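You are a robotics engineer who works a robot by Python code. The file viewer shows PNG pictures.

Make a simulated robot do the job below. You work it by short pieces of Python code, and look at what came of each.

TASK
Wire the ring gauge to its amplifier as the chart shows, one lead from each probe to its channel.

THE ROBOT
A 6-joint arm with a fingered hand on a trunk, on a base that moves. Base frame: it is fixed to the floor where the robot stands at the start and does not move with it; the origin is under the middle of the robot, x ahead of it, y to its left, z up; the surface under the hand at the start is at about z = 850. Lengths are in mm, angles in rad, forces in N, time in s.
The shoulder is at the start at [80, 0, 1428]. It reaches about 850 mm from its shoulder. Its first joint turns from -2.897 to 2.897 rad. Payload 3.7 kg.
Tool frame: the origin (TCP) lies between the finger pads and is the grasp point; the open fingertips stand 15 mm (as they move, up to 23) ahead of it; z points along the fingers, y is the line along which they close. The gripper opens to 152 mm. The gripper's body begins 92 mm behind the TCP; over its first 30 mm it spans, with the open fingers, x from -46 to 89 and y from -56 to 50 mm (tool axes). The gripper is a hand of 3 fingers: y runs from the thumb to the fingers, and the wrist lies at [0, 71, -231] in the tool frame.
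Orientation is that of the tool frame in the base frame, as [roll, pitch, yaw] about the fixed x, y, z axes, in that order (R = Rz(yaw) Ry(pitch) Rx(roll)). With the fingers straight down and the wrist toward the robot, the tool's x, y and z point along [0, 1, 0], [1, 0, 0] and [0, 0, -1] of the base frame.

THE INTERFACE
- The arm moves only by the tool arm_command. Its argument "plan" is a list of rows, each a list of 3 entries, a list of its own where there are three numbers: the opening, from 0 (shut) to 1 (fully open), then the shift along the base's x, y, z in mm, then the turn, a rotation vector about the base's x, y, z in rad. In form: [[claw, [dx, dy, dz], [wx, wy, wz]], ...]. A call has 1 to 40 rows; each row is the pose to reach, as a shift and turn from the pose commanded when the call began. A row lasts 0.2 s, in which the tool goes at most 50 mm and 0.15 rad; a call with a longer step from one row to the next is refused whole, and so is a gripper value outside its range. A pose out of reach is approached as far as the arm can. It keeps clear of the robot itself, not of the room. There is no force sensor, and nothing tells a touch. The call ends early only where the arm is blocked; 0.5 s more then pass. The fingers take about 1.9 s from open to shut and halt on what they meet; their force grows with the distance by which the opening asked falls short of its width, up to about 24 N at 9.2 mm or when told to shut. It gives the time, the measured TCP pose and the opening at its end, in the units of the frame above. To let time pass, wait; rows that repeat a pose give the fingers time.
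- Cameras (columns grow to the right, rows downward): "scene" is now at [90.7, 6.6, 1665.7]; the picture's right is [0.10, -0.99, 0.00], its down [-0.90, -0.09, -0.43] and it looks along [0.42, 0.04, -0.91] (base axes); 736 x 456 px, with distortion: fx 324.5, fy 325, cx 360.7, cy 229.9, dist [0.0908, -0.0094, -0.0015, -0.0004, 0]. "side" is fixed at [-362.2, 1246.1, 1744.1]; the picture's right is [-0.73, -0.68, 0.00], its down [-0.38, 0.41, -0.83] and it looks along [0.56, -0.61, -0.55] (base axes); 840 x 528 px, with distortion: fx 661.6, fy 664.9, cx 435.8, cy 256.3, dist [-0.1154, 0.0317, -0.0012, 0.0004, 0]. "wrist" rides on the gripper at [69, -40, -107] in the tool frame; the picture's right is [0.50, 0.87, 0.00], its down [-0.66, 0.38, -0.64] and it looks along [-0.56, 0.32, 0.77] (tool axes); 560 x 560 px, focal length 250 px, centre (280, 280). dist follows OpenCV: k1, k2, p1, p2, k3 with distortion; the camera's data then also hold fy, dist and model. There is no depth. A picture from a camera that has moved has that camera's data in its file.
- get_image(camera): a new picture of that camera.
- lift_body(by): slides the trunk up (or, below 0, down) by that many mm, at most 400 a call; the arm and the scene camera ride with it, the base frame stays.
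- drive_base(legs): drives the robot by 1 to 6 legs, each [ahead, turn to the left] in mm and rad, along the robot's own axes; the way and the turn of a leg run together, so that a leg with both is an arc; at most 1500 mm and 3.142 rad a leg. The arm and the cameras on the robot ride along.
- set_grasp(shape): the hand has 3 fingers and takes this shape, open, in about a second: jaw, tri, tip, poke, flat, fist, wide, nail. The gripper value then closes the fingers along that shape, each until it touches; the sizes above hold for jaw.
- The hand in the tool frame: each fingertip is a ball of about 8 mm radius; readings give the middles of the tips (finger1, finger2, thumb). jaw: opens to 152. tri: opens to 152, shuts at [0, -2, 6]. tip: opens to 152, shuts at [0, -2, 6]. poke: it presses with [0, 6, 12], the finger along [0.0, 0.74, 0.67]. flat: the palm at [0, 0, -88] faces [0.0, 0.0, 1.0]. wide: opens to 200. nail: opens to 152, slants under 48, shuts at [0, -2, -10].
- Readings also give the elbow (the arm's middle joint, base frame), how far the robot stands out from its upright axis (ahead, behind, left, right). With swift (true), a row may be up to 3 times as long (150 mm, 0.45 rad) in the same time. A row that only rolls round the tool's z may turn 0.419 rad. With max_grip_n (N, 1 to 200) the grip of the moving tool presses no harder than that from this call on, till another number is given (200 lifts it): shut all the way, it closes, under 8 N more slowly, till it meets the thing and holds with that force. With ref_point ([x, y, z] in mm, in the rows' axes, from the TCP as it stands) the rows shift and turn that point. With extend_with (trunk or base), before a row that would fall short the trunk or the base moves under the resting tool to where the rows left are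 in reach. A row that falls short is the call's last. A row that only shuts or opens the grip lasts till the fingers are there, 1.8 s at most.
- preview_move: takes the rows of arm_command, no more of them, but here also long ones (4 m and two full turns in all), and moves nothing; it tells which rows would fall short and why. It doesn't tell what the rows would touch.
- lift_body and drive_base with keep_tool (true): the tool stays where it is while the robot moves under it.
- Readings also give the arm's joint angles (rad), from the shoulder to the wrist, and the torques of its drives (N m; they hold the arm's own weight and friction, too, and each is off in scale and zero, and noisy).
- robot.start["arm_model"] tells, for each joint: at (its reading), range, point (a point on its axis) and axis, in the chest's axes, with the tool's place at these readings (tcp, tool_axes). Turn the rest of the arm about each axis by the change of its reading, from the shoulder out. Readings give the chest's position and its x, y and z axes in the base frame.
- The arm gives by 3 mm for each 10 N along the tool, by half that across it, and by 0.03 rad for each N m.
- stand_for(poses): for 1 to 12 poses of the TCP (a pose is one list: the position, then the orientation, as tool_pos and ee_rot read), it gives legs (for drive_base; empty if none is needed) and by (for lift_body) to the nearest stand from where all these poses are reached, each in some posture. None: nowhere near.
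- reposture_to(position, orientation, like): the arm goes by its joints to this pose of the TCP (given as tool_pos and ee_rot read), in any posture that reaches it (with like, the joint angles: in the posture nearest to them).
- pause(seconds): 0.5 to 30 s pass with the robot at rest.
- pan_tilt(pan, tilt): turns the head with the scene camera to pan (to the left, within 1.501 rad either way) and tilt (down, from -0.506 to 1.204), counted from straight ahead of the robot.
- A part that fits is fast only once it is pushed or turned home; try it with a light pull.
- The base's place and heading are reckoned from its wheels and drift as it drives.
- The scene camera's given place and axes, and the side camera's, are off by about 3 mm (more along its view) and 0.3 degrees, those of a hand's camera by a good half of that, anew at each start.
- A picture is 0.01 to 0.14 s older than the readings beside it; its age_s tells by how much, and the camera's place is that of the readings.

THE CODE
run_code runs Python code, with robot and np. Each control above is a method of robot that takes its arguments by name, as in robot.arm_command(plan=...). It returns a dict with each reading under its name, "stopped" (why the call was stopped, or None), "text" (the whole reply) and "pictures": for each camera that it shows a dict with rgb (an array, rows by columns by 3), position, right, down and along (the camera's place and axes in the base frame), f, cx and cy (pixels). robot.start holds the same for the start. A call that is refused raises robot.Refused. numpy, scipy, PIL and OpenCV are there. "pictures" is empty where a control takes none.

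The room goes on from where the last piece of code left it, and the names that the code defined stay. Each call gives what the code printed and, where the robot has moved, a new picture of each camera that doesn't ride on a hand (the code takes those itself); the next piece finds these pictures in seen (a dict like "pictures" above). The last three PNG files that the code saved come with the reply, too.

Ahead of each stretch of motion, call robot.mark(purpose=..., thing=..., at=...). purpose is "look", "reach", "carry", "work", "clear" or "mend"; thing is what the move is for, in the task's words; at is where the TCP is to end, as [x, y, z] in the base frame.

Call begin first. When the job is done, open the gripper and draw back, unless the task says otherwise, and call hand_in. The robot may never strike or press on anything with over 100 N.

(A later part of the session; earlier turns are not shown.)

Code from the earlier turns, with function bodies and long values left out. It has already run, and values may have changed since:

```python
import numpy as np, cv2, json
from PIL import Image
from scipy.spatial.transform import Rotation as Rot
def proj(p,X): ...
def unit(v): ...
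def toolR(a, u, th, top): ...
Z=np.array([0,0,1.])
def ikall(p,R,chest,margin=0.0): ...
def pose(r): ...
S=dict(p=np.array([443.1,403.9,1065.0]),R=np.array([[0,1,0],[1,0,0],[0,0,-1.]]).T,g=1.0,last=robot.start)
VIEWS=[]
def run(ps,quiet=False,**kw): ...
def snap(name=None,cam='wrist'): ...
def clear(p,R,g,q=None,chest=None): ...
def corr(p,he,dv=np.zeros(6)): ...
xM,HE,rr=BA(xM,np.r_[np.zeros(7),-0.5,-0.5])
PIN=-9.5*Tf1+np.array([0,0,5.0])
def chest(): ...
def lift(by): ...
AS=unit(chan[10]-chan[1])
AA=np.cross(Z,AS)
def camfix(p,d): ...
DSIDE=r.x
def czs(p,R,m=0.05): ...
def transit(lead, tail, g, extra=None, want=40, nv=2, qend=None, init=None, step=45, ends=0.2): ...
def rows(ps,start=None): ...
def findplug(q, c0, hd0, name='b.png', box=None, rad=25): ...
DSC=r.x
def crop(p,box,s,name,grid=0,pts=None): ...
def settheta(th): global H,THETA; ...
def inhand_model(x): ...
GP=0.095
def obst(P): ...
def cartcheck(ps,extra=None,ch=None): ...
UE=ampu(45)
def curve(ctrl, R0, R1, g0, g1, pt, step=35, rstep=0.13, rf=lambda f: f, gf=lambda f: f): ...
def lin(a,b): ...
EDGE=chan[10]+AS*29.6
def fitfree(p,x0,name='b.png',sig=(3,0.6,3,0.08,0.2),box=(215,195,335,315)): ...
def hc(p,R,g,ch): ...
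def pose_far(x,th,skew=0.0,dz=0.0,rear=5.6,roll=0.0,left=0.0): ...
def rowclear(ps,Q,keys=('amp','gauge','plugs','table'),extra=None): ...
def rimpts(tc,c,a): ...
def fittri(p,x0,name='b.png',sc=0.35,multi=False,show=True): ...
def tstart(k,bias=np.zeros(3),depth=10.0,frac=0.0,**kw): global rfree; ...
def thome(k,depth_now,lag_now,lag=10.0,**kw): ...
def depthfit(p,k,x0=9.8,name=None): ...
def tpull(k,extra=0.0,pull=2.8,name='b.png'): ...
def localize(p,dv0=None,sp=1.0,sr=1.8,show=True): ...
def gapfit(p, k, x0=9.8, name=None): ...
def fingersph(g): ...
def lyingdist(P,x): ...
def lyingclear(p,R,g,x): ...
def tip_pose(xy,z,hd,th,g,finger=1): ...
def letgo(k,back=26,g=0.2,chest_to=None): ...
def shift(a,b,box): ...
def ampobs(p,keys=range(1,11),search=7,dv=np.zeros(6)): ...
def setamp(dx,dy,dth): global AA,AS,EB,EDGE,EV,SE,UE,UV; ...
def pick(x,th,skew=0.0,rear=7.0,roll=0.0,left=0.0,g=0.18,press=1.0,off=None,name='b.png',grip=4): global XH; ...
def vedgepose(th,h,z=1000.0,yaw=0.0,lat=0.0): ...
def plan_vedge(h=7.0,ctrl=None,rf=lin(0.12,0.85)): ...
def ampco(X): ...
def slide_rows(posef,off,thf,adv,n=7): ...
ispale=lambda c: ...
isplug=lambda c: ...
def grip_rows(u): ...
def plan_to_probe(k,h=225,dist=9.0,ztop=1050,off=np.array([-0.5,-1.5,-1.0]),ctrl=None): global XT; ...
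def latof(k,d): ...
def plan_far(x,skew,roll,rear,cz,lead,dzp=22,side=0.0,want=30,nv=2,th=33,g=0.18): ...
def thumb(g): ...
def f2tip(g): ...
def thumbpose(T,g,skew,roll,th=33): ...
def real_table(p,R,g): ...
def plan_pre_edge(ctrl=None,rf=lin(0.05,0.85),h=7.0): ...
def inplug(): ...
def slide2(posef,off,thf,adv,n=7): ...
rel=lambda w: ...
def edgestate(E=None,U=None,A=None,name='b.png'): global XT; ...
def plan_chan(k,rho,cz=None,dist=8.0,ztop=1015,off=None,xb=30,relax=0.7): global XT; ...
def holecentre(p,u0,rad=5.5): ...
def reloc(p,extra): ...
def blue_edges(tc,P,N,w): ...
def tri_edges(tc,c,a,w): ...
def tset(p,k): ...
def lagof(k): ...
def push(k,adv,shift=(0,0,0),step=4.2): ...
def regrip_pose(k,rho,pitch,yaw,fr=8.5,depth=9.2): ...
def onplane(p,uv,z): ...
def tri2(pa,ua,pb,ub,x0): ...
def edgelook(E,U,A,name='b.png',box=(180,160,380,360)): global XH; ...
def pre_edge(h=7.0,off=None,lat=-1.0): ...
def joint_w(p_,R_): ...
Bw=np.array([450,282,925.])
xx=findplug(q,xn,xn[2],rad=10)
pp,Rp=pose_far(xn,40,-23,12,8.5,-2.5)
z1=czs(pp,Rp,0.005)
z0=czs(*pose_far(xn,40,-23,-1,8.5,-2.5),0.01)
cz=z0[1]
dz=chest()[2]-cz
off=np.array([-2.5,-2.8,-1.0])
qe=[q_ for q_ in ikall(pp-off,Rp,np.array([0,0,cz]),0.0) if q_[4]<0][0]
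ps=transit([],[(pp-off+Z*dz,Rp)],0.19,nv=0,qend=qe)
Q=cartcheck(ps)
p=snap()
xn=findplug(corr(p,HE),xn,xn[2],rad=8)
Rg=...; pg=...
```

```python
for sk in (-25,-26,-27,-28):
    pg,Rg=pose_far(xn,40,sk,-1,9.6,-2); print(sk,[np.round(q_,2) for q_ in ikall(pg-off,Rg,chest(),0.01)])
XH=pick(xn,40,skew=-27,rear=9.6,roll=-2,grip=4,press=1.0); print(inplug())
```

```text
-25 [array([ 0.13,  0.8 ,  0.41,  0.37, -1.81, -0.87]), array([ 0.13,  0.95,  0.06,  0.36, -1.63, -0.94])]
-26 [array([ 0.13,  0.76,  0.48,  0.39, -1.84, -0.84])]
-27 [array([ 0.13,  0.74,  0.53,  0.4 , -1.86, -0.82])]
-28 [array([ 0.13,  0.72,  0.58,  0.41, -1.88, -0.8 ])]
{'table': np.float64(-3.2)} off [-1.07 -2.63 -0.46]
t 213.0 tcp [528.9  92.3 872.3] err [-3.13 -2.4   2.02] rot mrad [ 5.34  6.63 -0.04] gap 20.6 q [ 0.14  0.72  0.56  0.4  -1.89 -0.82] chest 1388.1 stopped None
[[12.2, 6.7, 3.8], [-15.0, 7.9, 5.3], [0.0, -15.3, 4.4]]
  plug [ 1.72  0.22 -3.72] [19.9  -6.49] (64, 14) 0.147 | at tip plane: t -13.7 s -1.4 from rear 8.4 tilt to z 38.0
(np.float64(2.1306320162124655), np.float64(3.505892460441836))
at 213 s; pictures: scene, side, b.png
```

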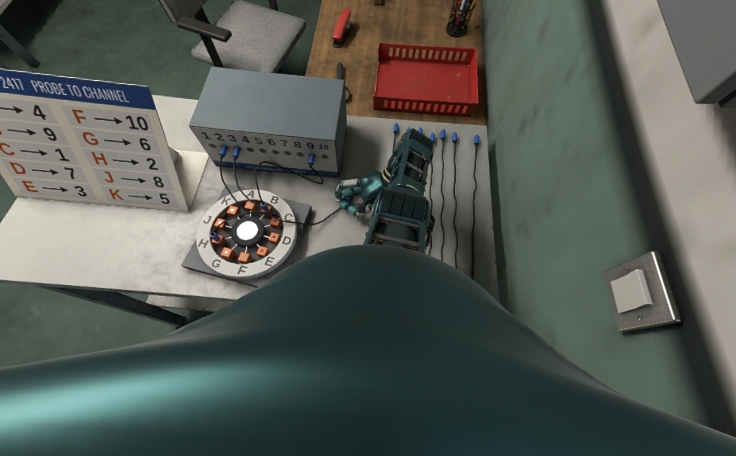

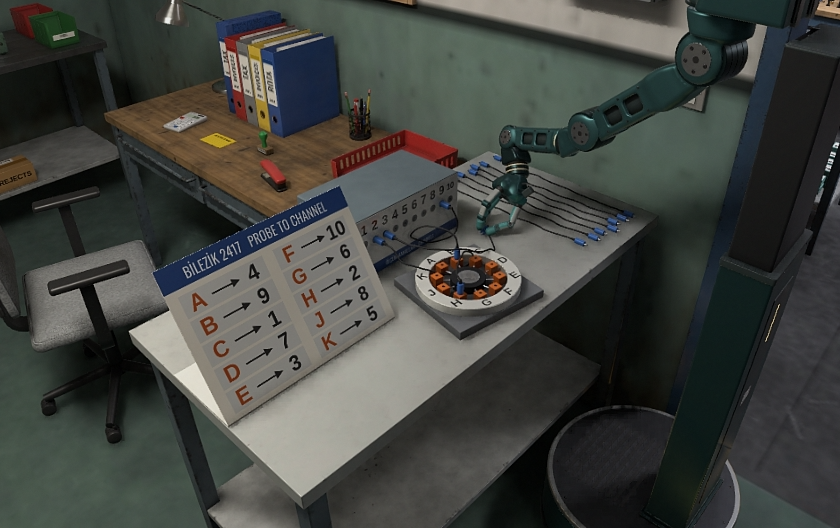

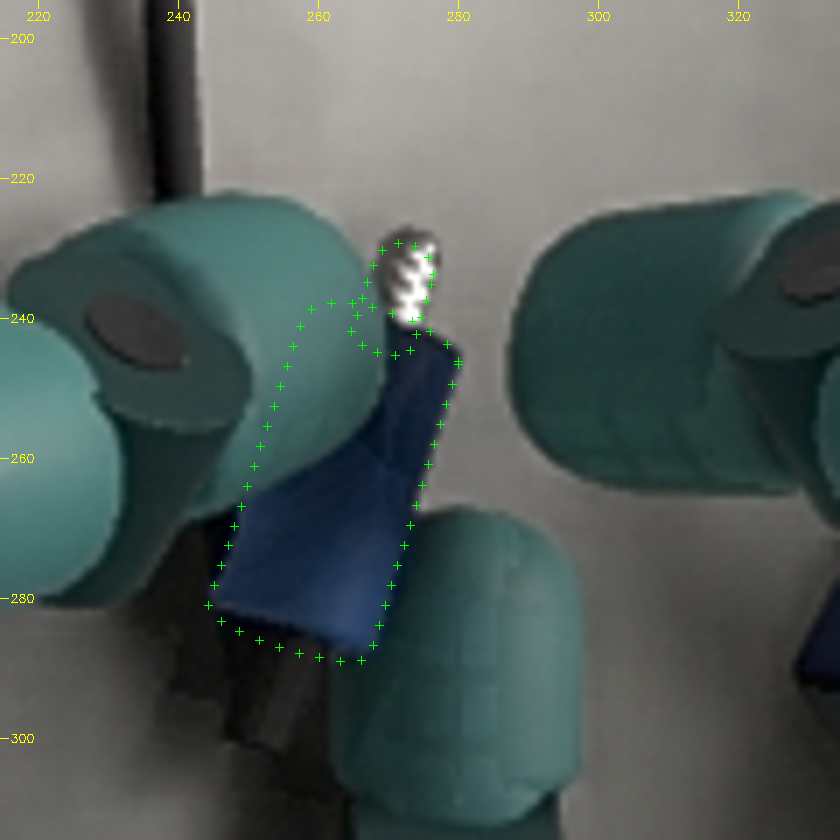

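```python
pin0=S['p']+S['R']@PIN; R0=S['R'].copy(); ps=[(S['p']+Z*3.5,R0,GP)]
for f in np.linspace(0,1,9)[1:]:
    R_=Rot.from_euler('z',-62*f,degrees=True).as_matrix()@R0
    ps.append((pin0+[-22*f,-4*f,3.8-1.5*f]-R_@PIN,R_,GP))
pl,Rl,_=ps[-1]; ps+=[(pl+Z*1,Rl,0.15),(pl+Z*7,Rl,0.19)]
Q=cartcheck(ps); print(np.round(Q[:,4],2)); print(robot.preview_move(plan=rows(ps))['text'].split('\n')[0])
robot.mark(purpose='mend',thing='turn the near plug of lead E-3 on the table, away from its cord',at=pl.tolist())
run(ps,max_grip_n=3)
p=snap(); c0=pin0+[-24,-6,0]; xn=findplug(corr(p,HE),c0,np.radians(40),rad=10)
```

```text
rows 11 min clearance {'table': (1, 9), 'amp': (48, 0), 'gauge': (53, 10), 'plugs': (73, 0)}
  path (532, 94, 873) (527, 93, 873) (522, 92, 873) (517, 91, 872) (512, 89, 872) (512, 89, 879)
  q range [ 0.06  0.03  0.59  0.4  -1.97 -0.81] [ 0.16  0.72  1.71  0.72 -1.56  0.4 ]
[-1.9  -1.96 -1.97 -1.95 -1.9  -1.84 -1.76 -1.66 -1.56 -1.56 -1.58]
every row is in reach
t 215.7 tcp [509.6  86.2 877.3] err [-2.52 -3.38 -2.28] rot mrad [-2.15  4.23  0.69] gap 29.0 q [ 0.07  0.03  1.71  0.7  -1.58  0.39] chest 1388.8 stopped None
  plug [513.95  80.73] hd 32.2 (78, 16) 0.11 | free fit [515.31  80.16 855.28] [30.42 -1.94] sd z 0.8
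at 216 s; pictures: scene, side, b.png
```

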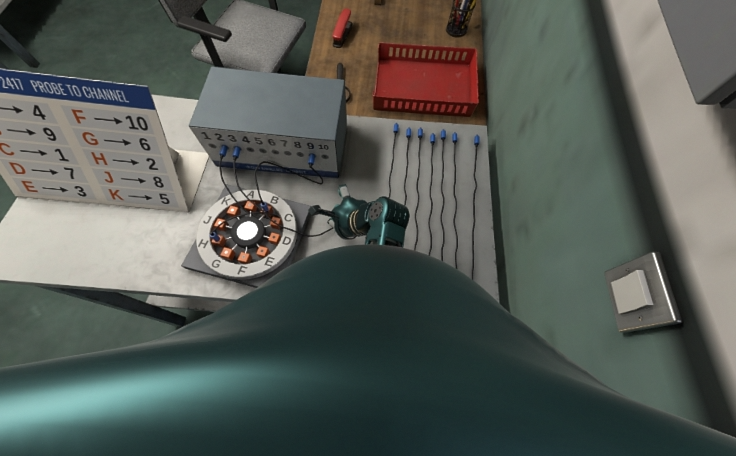

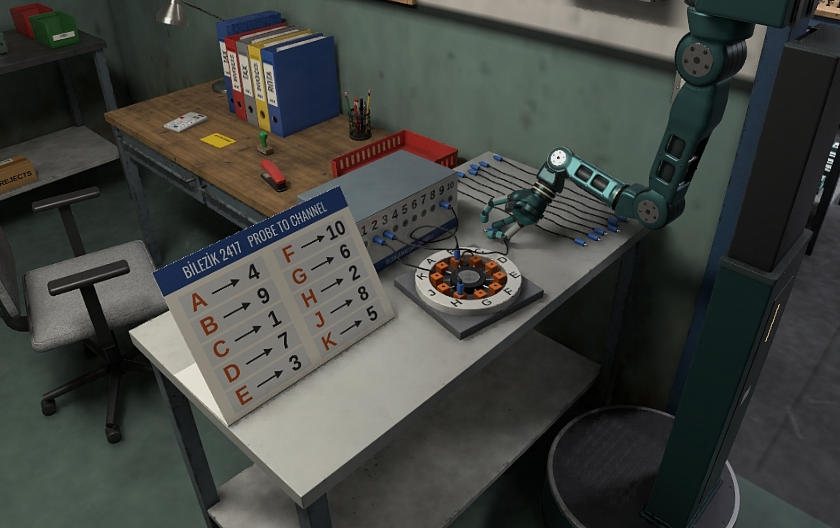

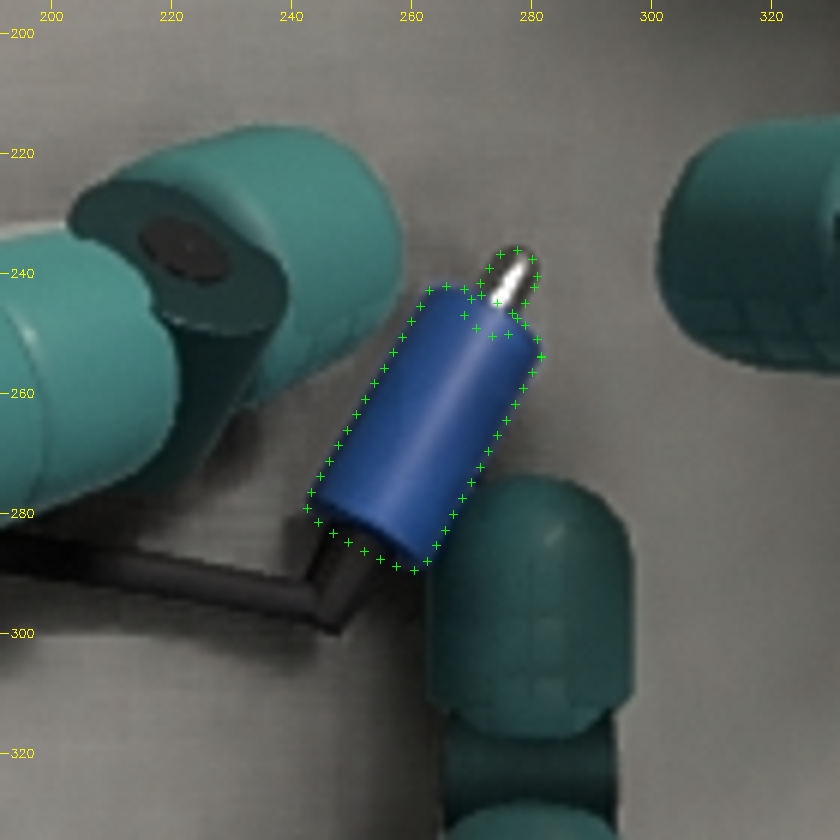

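```python
robot.mark(purpose='reach',thing='near plug of lead E-3',at=pose_far(xn,40,-5,0,7.4,0)[0].tolist())
XH=pick(xn,40,skew=-5,rear=7.4,roll=0,grip=4,press=1.3); print(inplug())
r=S['last']; p_,R_=pose(r); print((p_+np.array(r['fingertips'])@R_.T)[:,2])
```

```text
{'table': np.float64(-3.0)} off [-2.08 -2.86 -0.44]
t 217.6 tcp [511.3  76.8 868.8] err [-1.89 -4.77 -0.63] rot mrad [-4.41  0.71  1.1 ] gap 23.5 q [ 0.14  0.08  1.6   0.74 -1.67  0.24] chest 1388.8 stopped None
[[12.9, 8.0, 3.5], [-13.4, 7.8, 4.8], [0.3, -15.9, 4.6]]
  plug [ 6.08  0.61 -2.65] [ 2.65 -4.  ] (62, 20) 0.131 | at tip plane: t -12.2 s 0.2 from rear 5.3 tilt to z 36.1
(np.float64(6.248572056790326), np.float64(2.2196105133732034))
[878.14 859.86 859.91]
at 218 s; pictures: scene, side, b.png
```

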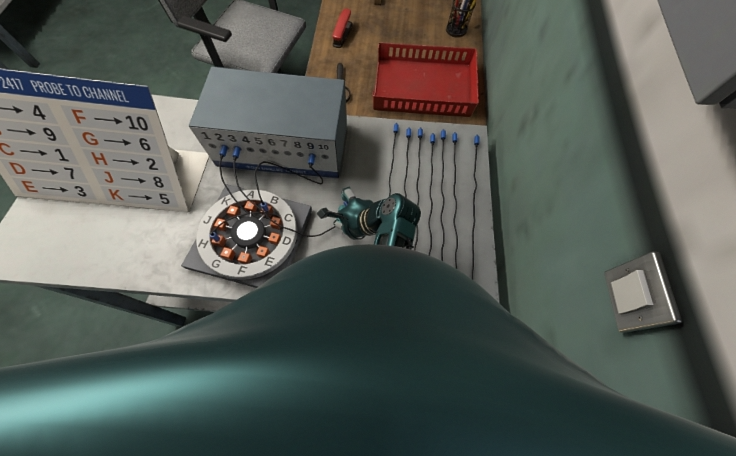

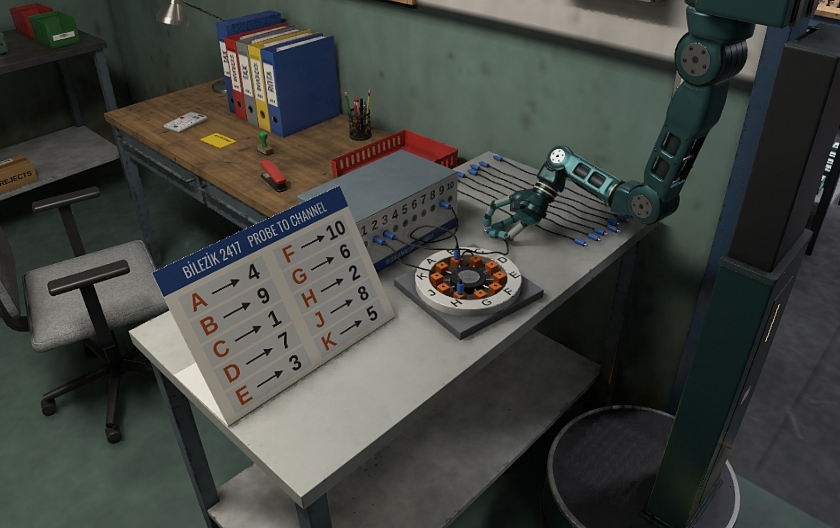

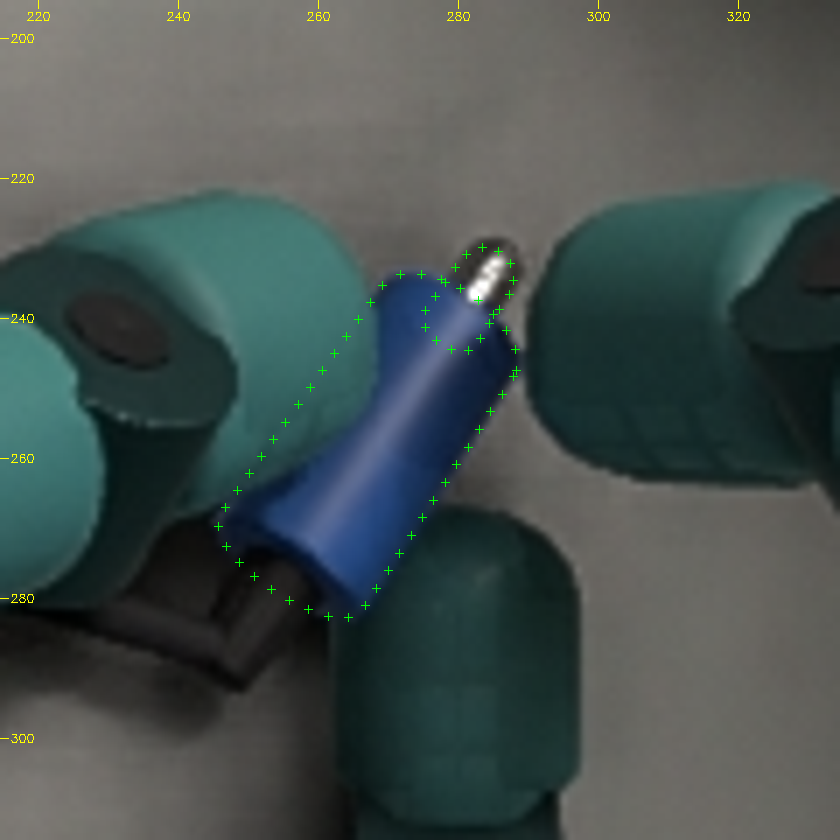

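```python
EOFF=np.array([-2.5,-3.2,-1.6])
ps=plan_pre_edge(ctrl=lambda a,b:[a+[0,5,55],np.array([545,85,1020.]),b+UE*22+[-12,0,0]],rf=lin(0.1,0.9))
print([int(np.linalg.norm(joint_w(p_,R_)-Bw)+147) for p_,R_,_ in ps]); Q=cartcheck(ps); print(np.round(Q[:,4],2))
pts=[p_+R_@(inhand_model(XH)[0]+inhand_model(XH)[1]*22.5) for p_,R_,_ in ps]; print('pin',obst(np.array(pts))['amp'].round())
assert np.abs(np.diff(Q,axis=0)).max()<0.35 and Q[:,4].min()>-1.99
robot.mark(purpose='carry',thing='near plug of lead E-3 to the amplifier edge, to seat it in the fingers',at=ps[-1][0].tolist())
run(ps)
o=edgelook(EDGE,UE,AA)
```

```text
rows 10 min clearance {'table': (18, 0), 'amp': (11, 9), 'gauge': (68, 0), 'plugs': (73, 3)}
  path (514, 83, 889) (528, 83, 945) (552, 84, 994) (581, 86, 1025) (605, 93, 1033)
  q range [ 0.13  0.09  1.65  0.75 -1.74  0.3 ] [ 0.2   0.22  1.8   1.35 -1.3   0.94]
   amp [66, 60, 53, 44, 36, 29, 18, 16, 17, 11]
[365, 359, 359, 362, 369, 378, 385, 391, 394, 393]
rows 10 min clearance {'table': (18, 0), 'amp': (11, 9), 'gauge': (68, 0), 'plugs': (73, 3)}
  path (514, 83, 889) (528, 83, 945) (552, 84, 994) (581, 86, 1025) (605, 93, 1033)
  q range [ 0.13  0.09  1.65  0.75 -1.74  0.3 ] [ 0.2   0.22  1.8   1.35 -1.3   0.94]
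[-1.71 -1.74 -1.74 -1.73 -1.69 -1.62 -1.54 -1.44 -1.34 -1.3 ]
pin [66. 60. 52. 41. 30. 22. 20. 22. 21. 13.]
t 220.0 tcp [ 612.4   97.5 1028.3] err [-1.53 -2.15 -0.98] rot mrad [ 1.41  3.4  -0.63] gap 12.7 q [ 0.15  0.22  1.65  1.35 -1.3   0.93] chest 1388.3 stopped None
  plug [ 6.08  0.28 -2.65] [ 2.65 -4.  ] (0, 0) nan | at tip plane: t -12.2 s -0.1 from rear 5.3 tilt to z 36.1
[[13.0, 7.5, 6.8], [-13.2, 6.7, 6.0], [0.2, -15.3, 6.4]] [6.2 2.2]
plug centre rel edge: along 17.6 up 13.2 lat -0.7 axis up -0.2 lat -0.1 tcp-cmd [-1.56 -2.63 -1.81] reading-cmd [-1.53 -2.15 -0.98]
at 220 s; pictures: scene, side, b.png, a.png
```

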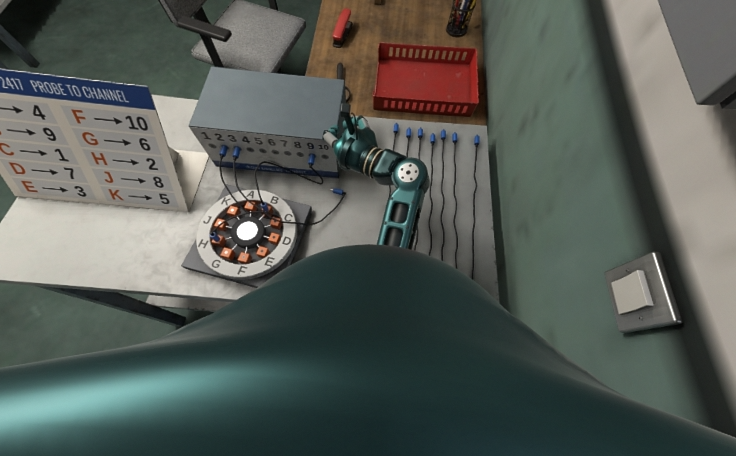

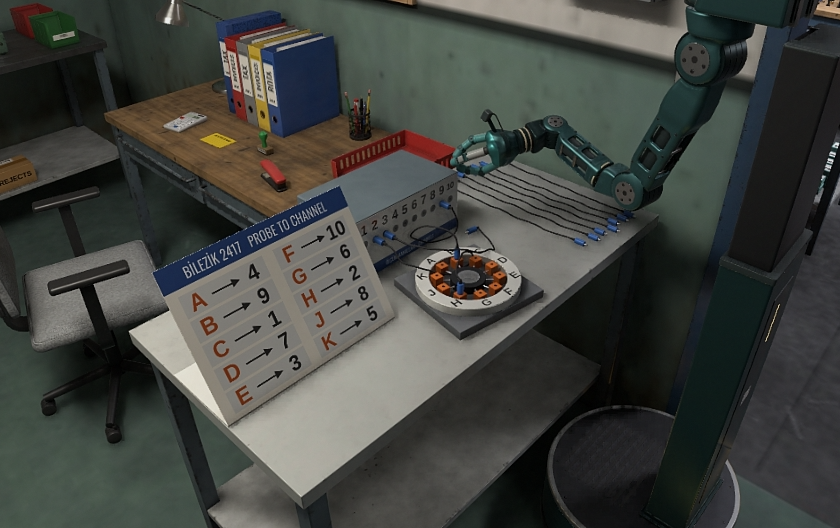

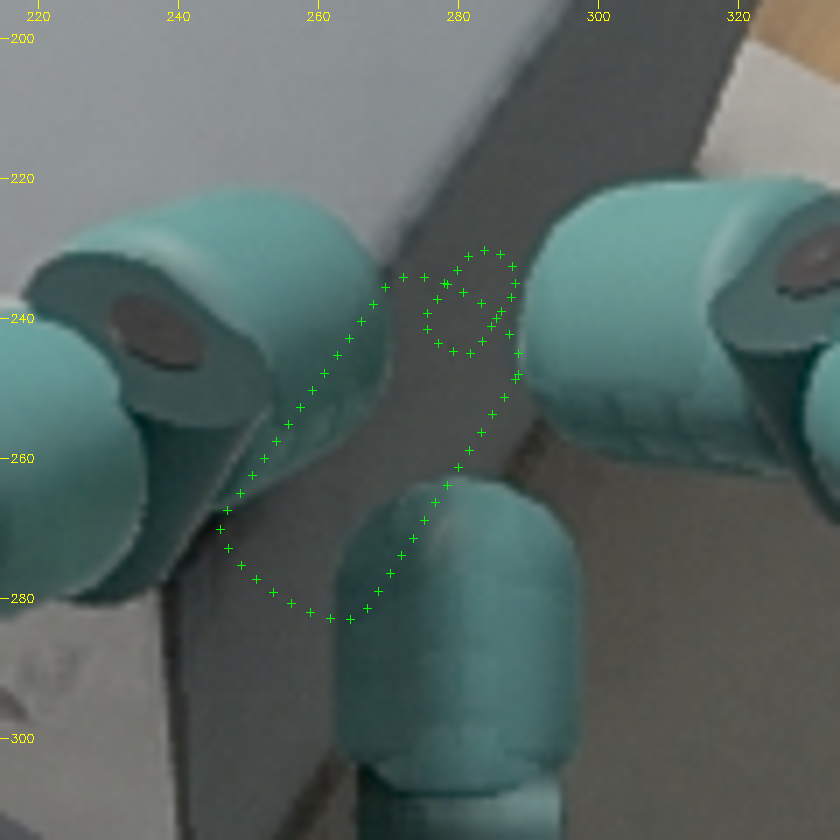

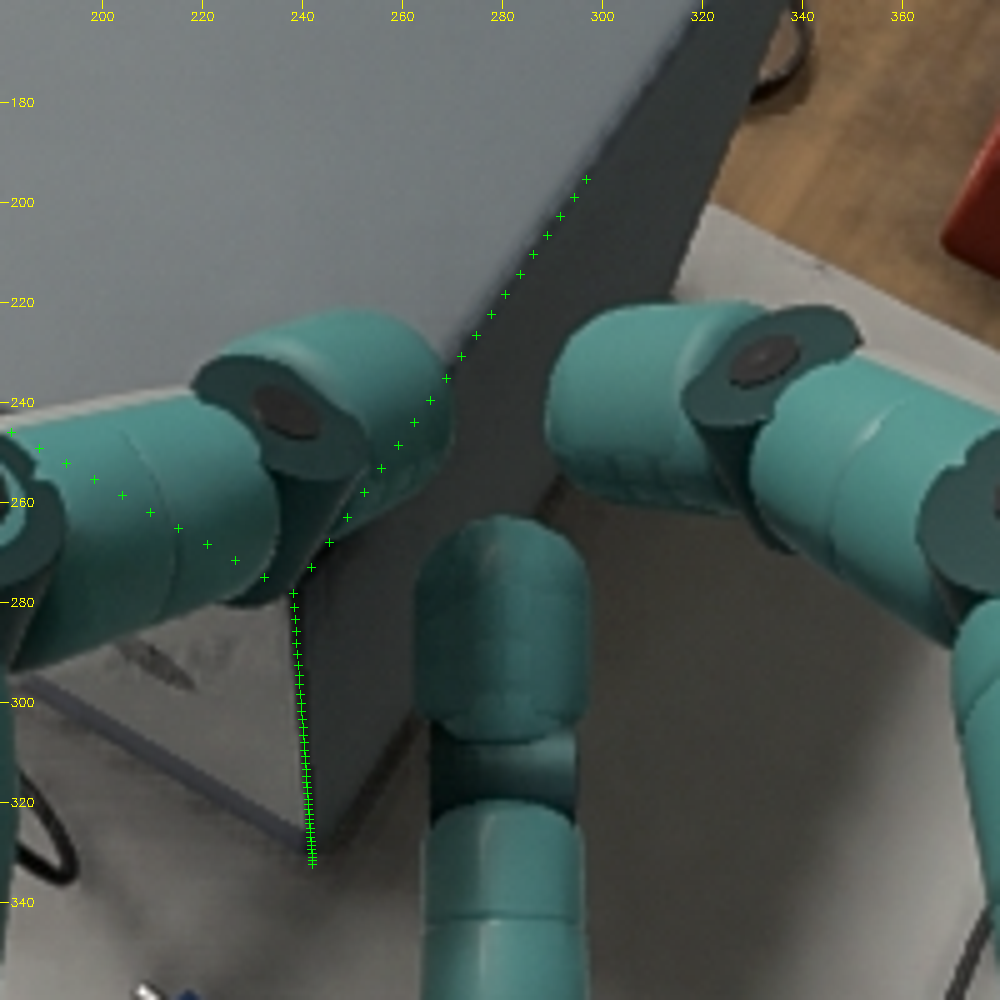

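```python
sd=camfix(snap(cam='side'),DSIDE); sc=camfix(snap(cam='scene'),DSC)
def zoom(p,box,s,name,gam=0.75):
    pp=dict(p); pp['rgb']=np.clip((p['rgb']/255.)**gam*280,0,255).astype(np.uint8); return crop(pp,box,s,name,10)
zoom(sd,(370,205,520,305),11,'a.png'); zoom(sc,(205,140,355,270),10,'b.png')
p=VIEWS[-1]; Image.fromarray(p['rgb']).resize((1120,1120),Image.BICUBIC).save('c.png')
```

```text
at 220 s; pictures: a.png, b.png, c.png
```

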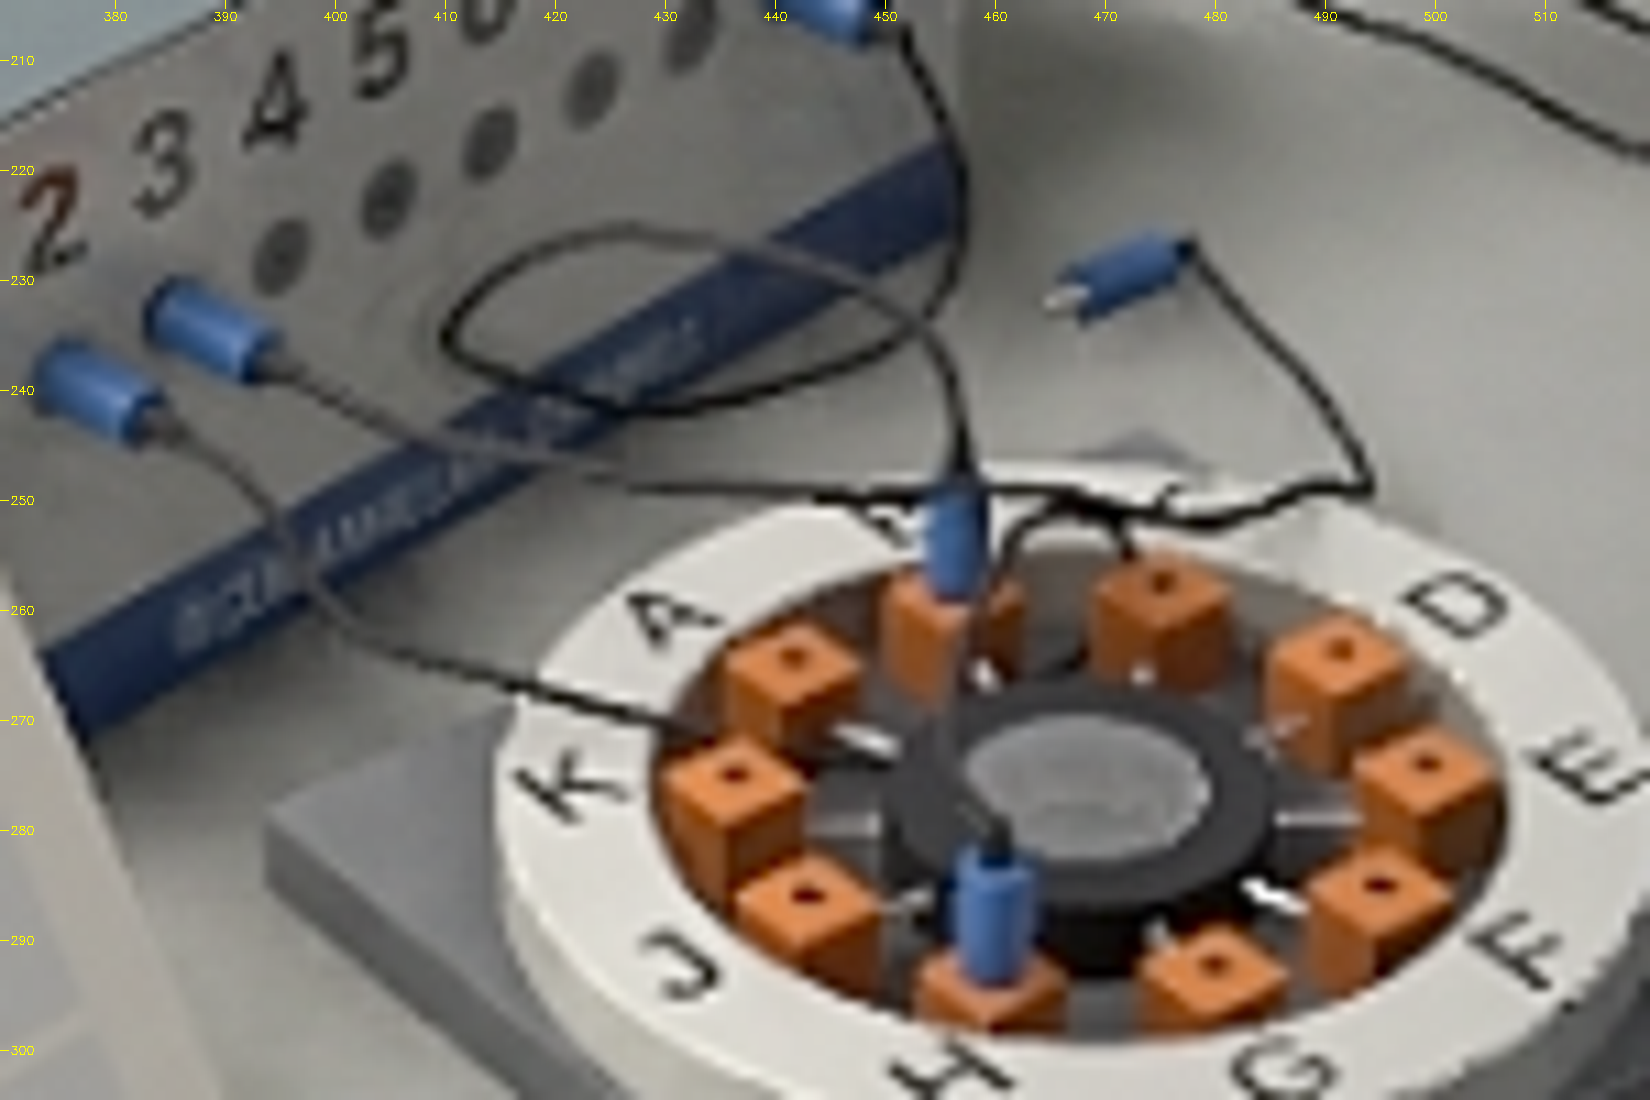

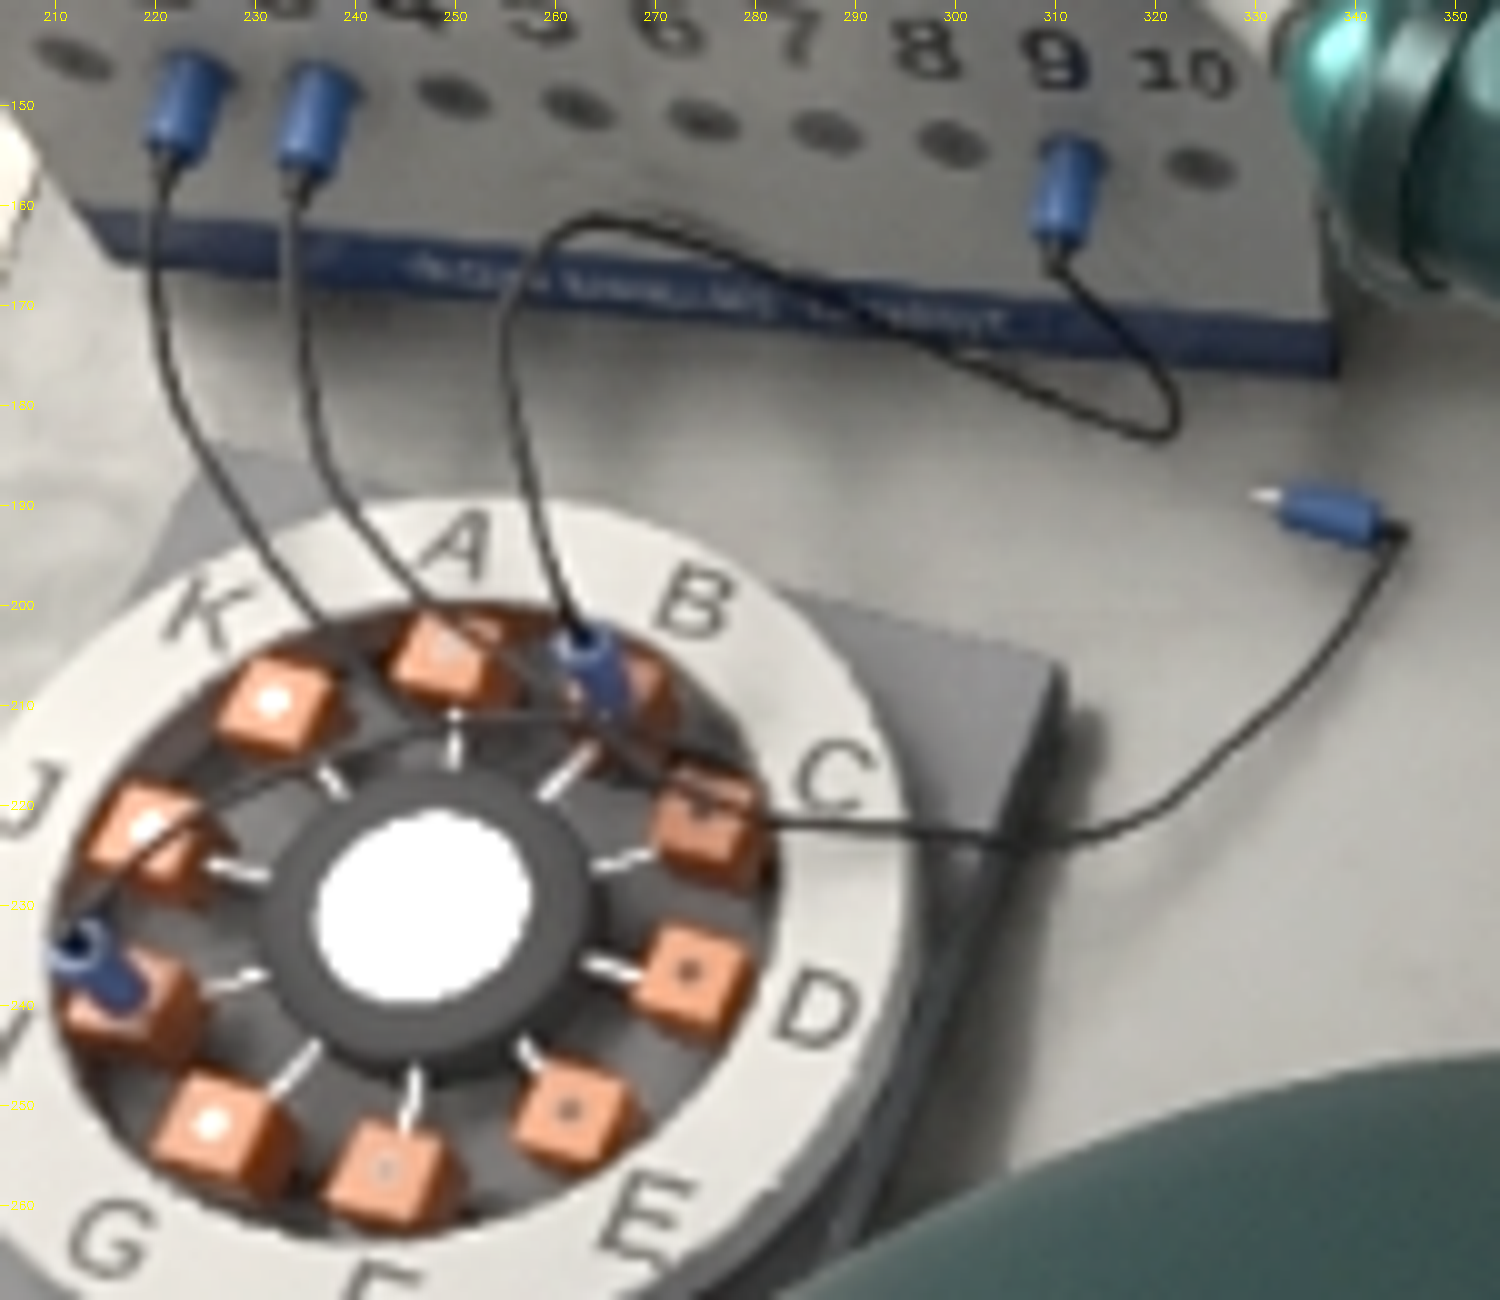

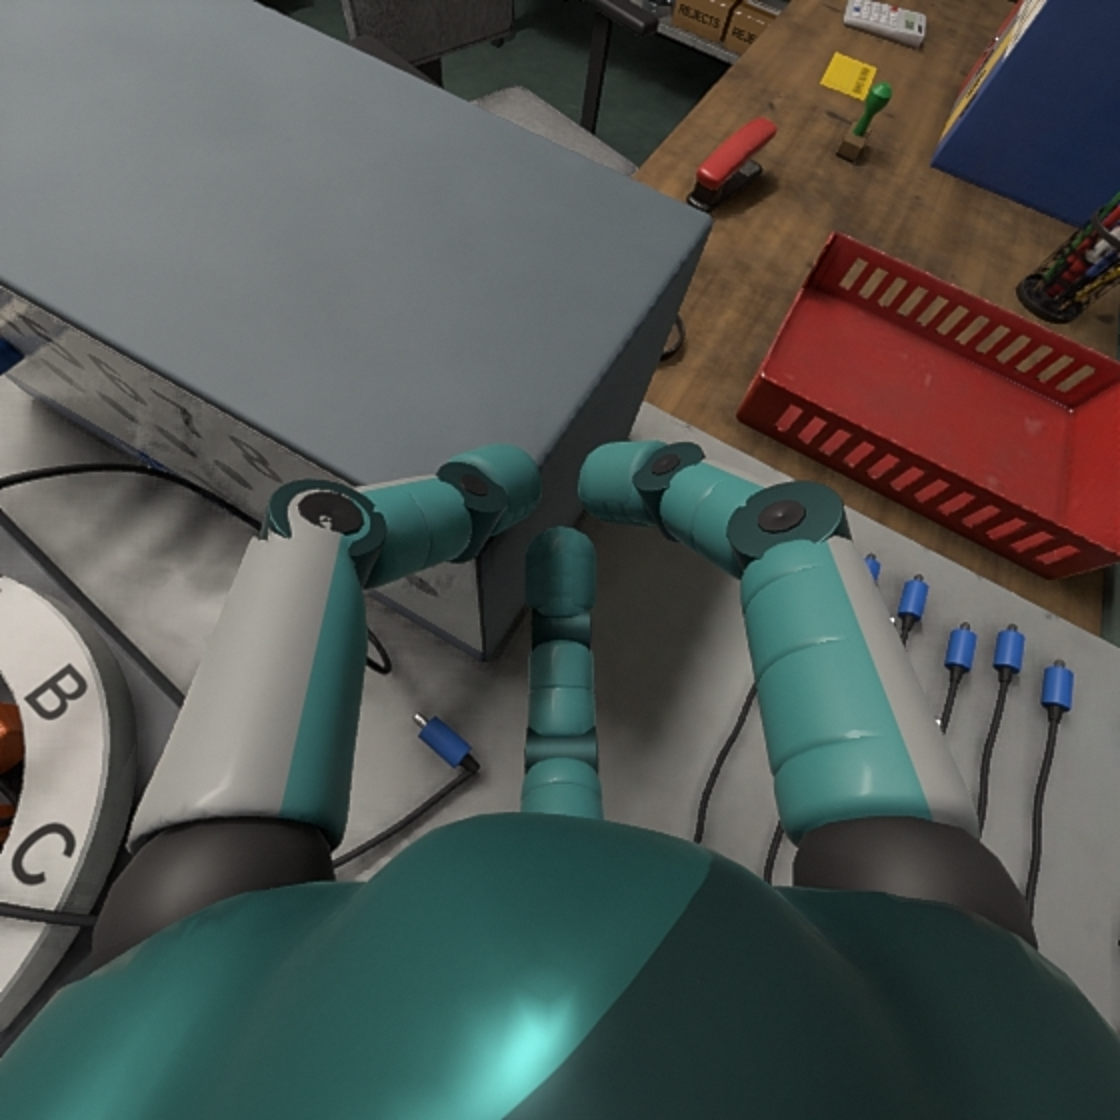

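```python
def cord3d(pa,Ua,pb,Ub,zr=(851,1000)):
    Ub=np.array(Ub,float); t=np.linspace(0,len(Ub)-1,400); Pb=np.c_[np.interp(t,range(len(Ub)),Ub[:,0]),np.interp(t,range(len(Ub)),Ub[:,1])]; out=[]
    for u in Ua:
        A=onplane(pa,np.array(u,float),zr[0]); B=onplane(pa,np.array(u,float),zr[1]); X=A+(B-A)*np.linspace(0,1,150)[:,None]
        D=np.linalg.norm(proj(pb,X)[:,None]-Pb[None],axis=2).min(1); i=np.argmin(D); out.append(np.r_[X[i],D[i]])
    return np.array(out)
C=cord3d(sc,[(234,159.5),(234,175),(237,188),(248,201),(259,208.5),(270,217),(282,222),(296,223),(310,223.5),(321,220),(335,208),(344,193.5)],sd,[(396,238.5),(410,245),(428,249),(445,249.5),(456,249),(466,249.5),(478,252),(488,249.5),(494,249),(488,238),(478,227.5)])
print(C.round(1)); L=np.r_[0,np.cumsum(np.linalg.norm(np.diff(C[:,:3],axis=0),axis=1))]; print(L.round())
q=corr(p,HE); a_=onplane(q,np.array([238,384.5]),857); b_=onplane(q,np.array([208.5,358.5]),857); hd=np.arctan2(*(b_-a_)[[1,0]]); xn=findplug(q,0.5*(a_+b_),hd,rad=5,name=None)
```

```text
[[562.6 368.9 944.    0.2]
 [520.1 359.4 940.    0.2]
 [485.5 344.  938.    0.2]
 [454.6 310.7 935.    0.1]
 [412.3 260.4 985.    0. ]
 [426.4 256.2 917.    0.2]
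 [420.9 228.1 907.    0.1]
 [422.7 194.4 905.    0. ]
 [439.4 166.9 874.    0.1]
 [462.9 144.5 852.    0. ]
 [500.5 111.9 856.    0.1]
 [546.6  93.1 858.    0.3]]
[  0.  44.  82. 127. 210. 279. 310. 344. 388. 427. 477. 527.]
  plug [554.72 111.8 ] hd 81.3 (55, 19) 0.148 | free fit [554.78 112.51 851.51] [81.42 -0.83] sd z 2.0
at 220 s; pictures: none, as the robot has not moved
```

```python
import io,contextlib
XHs=XH.copy(); settheta(35); tiles=[]
for i,v in enumerate(VIEWS):
    r=v['r']; F=np.array(r['fingertips']); rr=np.hypot(F[:,0],F[:,1])
    if 14.3<rr[1:].mean()<17.3 and r['clock']>19:
        t=v['rgb'][240:275,255:285].astype(float); B=((t[:,:,2]-t[:,:,1]>0.22*t[:,:,2])&(t[:,:,2]>1.6*t[:,:,0])&(t[:,:,2]>25)).mean()
        if B<0.25: continue
        best=None
        for x0 in ([7,0,-2.5,0,0],[7,0,-4,0,0.3]):
            with contextlib.redirect_stdout(io.StringIO()) as f:
                try: XH=fitfree(v,np.array(x0,float),name=None,sig=(3,0.5,1.5,0.15,0.3))
                except Exception: continue
            s=f.getvalue(); mad=float(s.split(')')[1].split()[0])
            if best is None or mad<best[0]: best=(mad,XH.copy())
        if best is None: continue
        XH=best[1]; print(i,r['clock'],'z',round(r['tool_pos'][2]),'gap',r['finger_gap'],'r',rr.round(1),'along,up',np.round(inplug(),1),'yaw %.0f tilt %.0f'%(np.degrees(XH[3]),35+np.degrees(XH[4])),'mad',best[0])
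XH=XHs; settheta(40)
```

```text
17 20.4 z 869 gap 18.5 r [12.9 16.4 15. ] along,up [9.2 2.1] yaw -2 tilt 34 mad 0.131
18 21.4 z 885 gap 18.4 r [12.9 15.2 15.8] along,up [9.5 2.9] yaw -1 tilt 35 mad 0.074
19 23.4 z 908 gap 17.1 r [12.9 15.2 15.8] along,up [9.6 2.7] yaw 1 tilt 33 mad 0.146
20 26.2 z 973 gap 16.6 r [11.5 14.3 15.1] along,up [9.8 3.7] yaw 0 tilt 38 mad 0.112
21 28.3 z 940 gap 16.2 r [11.5 14.3 15.1] along,up [10.2  5. ] yaw 1 tilt 43 mad 0.138
22 29.2 z 929 gap 16.7 r [11.5 14.3 15.1] along,up [10.1  5.4] yaw 0 tilt 44 mad 0.156
23 30.4 z 921 gap 16.8 r [11.5 14.3 16.1] along,up [9.5 5.5] yaw 0 tilt 41 mad 0.142
25 32.7 z 918 gap 22.4 r [ 7.2 16.7 16.9] along,up [6.8 3. ] yaw 1 tilt 50 mad 0.21
28 37.3 z 923 gap 14.6 r [ 9.9 14.3 14.6] along,up [ 6.2 -6.1] yaw 1 tilt 6 mad 0.122
38 53.8 z 887 gap 20.4 r [12.7 15.2 15.8] along,up [9.7 3.2] yaw 2 tilt 21 mad 0.16
39 55.8 z 958 gap 17.7 r [12.1 15.1 14.8] along,up [10.4  2.6] yaw -0 tilt 18 mad 0.081
40 56.5 z 959 gap 17.7 r [12.1 15.1 14.8] along,up [10.5  2.9] yaw 0 tilt 19 mad 0.097
41 57.3 z 958 gap 18.2 r [12.1 15.1 14.8] along,up [9.5 3.6] yaw 1 tilt 23 mad 0.143
46 68.4 z 870 gap 16.7 r [10.9 16.6 16. ] along,up [7.7 2.5] yaw 10 tilt 34 mad 0.147
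47 72.1 z 1029 gap 12.4 r [14.3 16.1 16. ] along,up [8.7 2.5] yaw 9 tilt 28 mad 0.141
48 72.1 z 1029 gap 12.4 r [14.3 16.1 16. ] along,up [8.9 2.7] yaw 9 tilt 28 mad 0.151
49 73.4 z 1023 gap 12.4 r [14.3 15.3 16. ] along,up [ 9.2 -0. ] yaw 7 tilt 22 mad 0.141
50 74.2 z 1016 gap 12.9 r [15.2 13.8 15.5] along,up [ 8.4 -8.5] yaw 6 tilt 14 mad 0.15
59 87.8 z 870 gap 20.0 r [13.  16.9 16. ] along,up [11.3  1.9] yaw -1 tilt 31 mad 0.053
60 90.4 z 869 gap 18.9 r [10.1 13.5 16. ] along,up [7.8 3.1] yaw -1 tilt 29 mad 0.198
61 92.4 z 987 gap 18.0 r [ 8.5 13.5 16. ] along,up [7.4 3.6] yaw 2 tilt 34 mad 0.094
64 97.3 z 1015 gap 16.4 r [14.7 14.  16.2] along,up [12.  -8.4] yaw 4 tilt 21 mad 0.12
77 126.0 z 869 gap 20.1 r [12.8 15.7 16. ] along,up [7.1 2.7] yaw 5 tilt 39 mad 0.202
93 154.6 z 870 gap 21.0 r [13.6 14.8 15.7] along,up [6.1 4.2] yaw -13 tilt 34 mad 0.202
94 158.3 z 1091 gap 16.4 r [13.1 15.7 15.4] along,up [5.7 7.2] yaw -5 tilt 57 mad 0.191
95 160.4 z 1029 gap 15.7 r [14.2 15.7 15.4] along,up [4.7 7.2] yaw 6 tilt 66 mad 0.176
96 163.4 z 1020 gap 16.0 r [11.9 13.3 16.7] along,up [ 8.1 -1. ] yaw -1 tilt 22 mad 0.207
97 164.2 z 1021 gap 13.6 r [12.3 12.6 17.7] along,up [ 9.8 -0.1] yaw -0 tilt 23 mad 0.187
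114 194.4 z 870 gap 22.7 r [13.5 16.6 17. ] along,up [6.8 2.9] yaw 11 tilt 32 mad 0.205
119 206.8 z 869 gap 21.8 r [13.5 17.8 15. ] along,up [7.  2.4] yaw 16 tilt 56 mad 0.153
123 213.0 z 872 gap 20.6 r [13.9 17.  15.3] along,up [2.3 3.6] yaw 26 tilt 40 mad 0.163
125 217.6 z 869 gap 23.5 r [15.2 15.5 15.9] along,up [6.  1.8] yaw 2 tilt 35 mad 0.135
at 220 s; pictures: none, as the robot has not moved
```

```python
UF=unit(-AA+Z); AF=-AS; EF=np.r_[(EDGE+AA*1.0)[:2],1009.6]
def fedgepose(th,h,yin=12.0,yaw=0.0,lat=0.0):
    R=Rot.from_rotvec(-yaw*UF).as_matrix()@toolR(AF,UF,th,'f1'); return EF+AF*yin+UF*h+np.cross(UF,AF)*lat-R@PIN,R
for th,h in ((40,16),(30,8),(17,-1.8)):
    pf,Rf=fedgepose(th,h); print('front',th,czs(pf,Rf),[(cz,np.round(hc(pf,Rf,GP,cz)[1],2)) for cz in (1400,1460) if hc(pf,Rf,GP,cz)],{k:round(float(v),1) for k,v in clear(pf,Rf,GP).items() if v<40})
p=snap(); xn=findplug(corr(p,HE),xn,xn[2],rad=8,name=None)
for th in (38,42):
  settheta(th)
  for sk in (-18,-12,-6):
    pg,Rg=pose_far(xn,th,sk,-1,7.8,0); ok=[(cz,q_) for cz in range(1100,1480,10) for q_ in ikall(pg,Rg,np.array([0,0,cz]),0.01) if q_[4]<0]
    print(th,sk,(ok[0][0],ok[-1][0]) if ok else None,np.round(ok[len(ok)//2][1],2) if ok else '',{k:round(float(v),1) for k,v in clear(pg,Rg,0.18).items() if v<40})
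```

```text
front 40 (1390, 1470) [(1400, array([ 0.06,  0.43,  1.63,  0.42, -1.91, -0.84])), (1460, array([ 0.06,  0.39,  1.47,  0.4 , -1.72, -0.92]))] {'amp': 11.0}
front 30 (1370, 1470) [(1400, array([ 0.12,  0.49,  1.42,  0.56, -1.85, -1.02])), (1460, array([ 0.12,  0.47,  1.22,  0.54, -1.66, -1.13]))] {'amp': 5.4}
front 17 (1330, 1470) [(1400, array([ 0.17,  0.63,  1.02,  0.69, -1.76, -1.3 ])), (1460, array([ 0.17,  0.69,  0.67,  0.68, -1.53, -1.49]))] {'amp': -1.5}
  plug [554.73 111.81] hd 81.2 (55, 19) 0.153 | free fit [554.76 112.3  851.95] [81.42 -3.16] sd z 2.1
38 -18 (1350, 1430) [ 0.13  0.57  0.77  0.62 -1.79 -0.47] {'table': -4.0, 'amp': 24.8}
38 -12 (1360, 1410) [ 0.13  0.65  0.66  0.57 -1.82 -0.58] {'table': -4.0, 'amp': 22.8}
38 -6 (1350, 1380) [ 0.12  0.72  0.61  0.52 -1.88 -0.65] {'table': -4.0, 'amp': 20.9}
42 -18 (1360, 1430) [ 0.11  0.58  0.81  0.58 -1.82 -0.4 ] {'table': -3.9, 'amp': 24.9}
42 -12 (1360, 1410) [ 0.11  0.65  0.71  0.53 -1.85 -0.5 ] {'table': -3.9, 'amp': 22.9}
42 -6 (1360, 1390) [ 0.1   0.73  0.58  0.48 -1.86 -0.61] {'table': -3.9, 'amp': 21.0}
at 220 s; pictures: none, as the robot has not moved
```

```python
GP=0.06
settheta(40); pp,Rp=pose_far(xn,40,-12,16,7.6,0); off=np.array([-2,-3,-1.5])
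qe=[q_ for q_ in ikall(pp-off,Rp,chest(),0.0) if q_[4]<0]; print(qe)
S['g']=0.095
ps=curve([S['p'],S['p']+[-45,-25,5],pp-off+[-8,-15,50],pp-off],S['R'],Rp,0.095,0.19,np.zeros(3),step=35,rstep=0.14,rf=lambda f:np.clip((f-0.05)/0.95,0,1)**1.3)
Q=cartcheck(ps); rowclear(ps,Q,('amp','plugs')); print(np.round(Q[:,4],2))
```

```text
[array([ 0.11,  0.62,  0.82,  0.57, -1.92, -0.47])]
rows 12 min clearance {'table': (14, 11), 'amp': (11, 0), 'gauge': (63, 11), 'plugs': (39, 11)}
  path (599, 92, 1027) (576, 88, 1004) (564, 91, 975) (557, 96, 945) (555, 103, 916) (556, 110, 892)
  q range [ 0.11  0.2   0.82  0.57 -1.98 -0.47] [ 0.26  0.62  1.68  1.36 -1.37  0.9 ]
   amp [11, 11, 20, 22, 20, 19, 19, 19, 21, 23, 21, 19]
   plugs [91, 85, 75, 66, 59, 56, 55, 50, 45, 43, 40, 39]
[-1.37 -1.51 -1.63 -1.74 -1.83 -1.89 -1.94 -1.97 -1.98 -1.97 -1.94 -1.92]
at 220 s; pictures: none, as the robot has not moved
```

```python
robot.mark(purpose='mend',thing='dropped near plug of lead E-3: pick it up again',at=pose_far(xn,40,-12,0,7.6,0)[0].tolist())
run(ps)
p=snap(); xn=findplug(corr(p,HE),xn,xn[2],rad=8)
```

```text
t 222.9 tcp [556.2 108.1 885.8] err [-0.49 -3.36 -1.99] rot mrad [-0.29 -0.28  5.37] gap 27.2 q [ 0.12  0.62  0.81  0.56 -1.93 -0.49] chest 1388.3 stopped None
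  plug [553.54 112.59] hd 81.3 (49, 24) 0.161 | free fit [555.52 113.47 854.22] [83.1   3.02] sd z 0.7
at 223 s; pictures: scene, side, b.png
```

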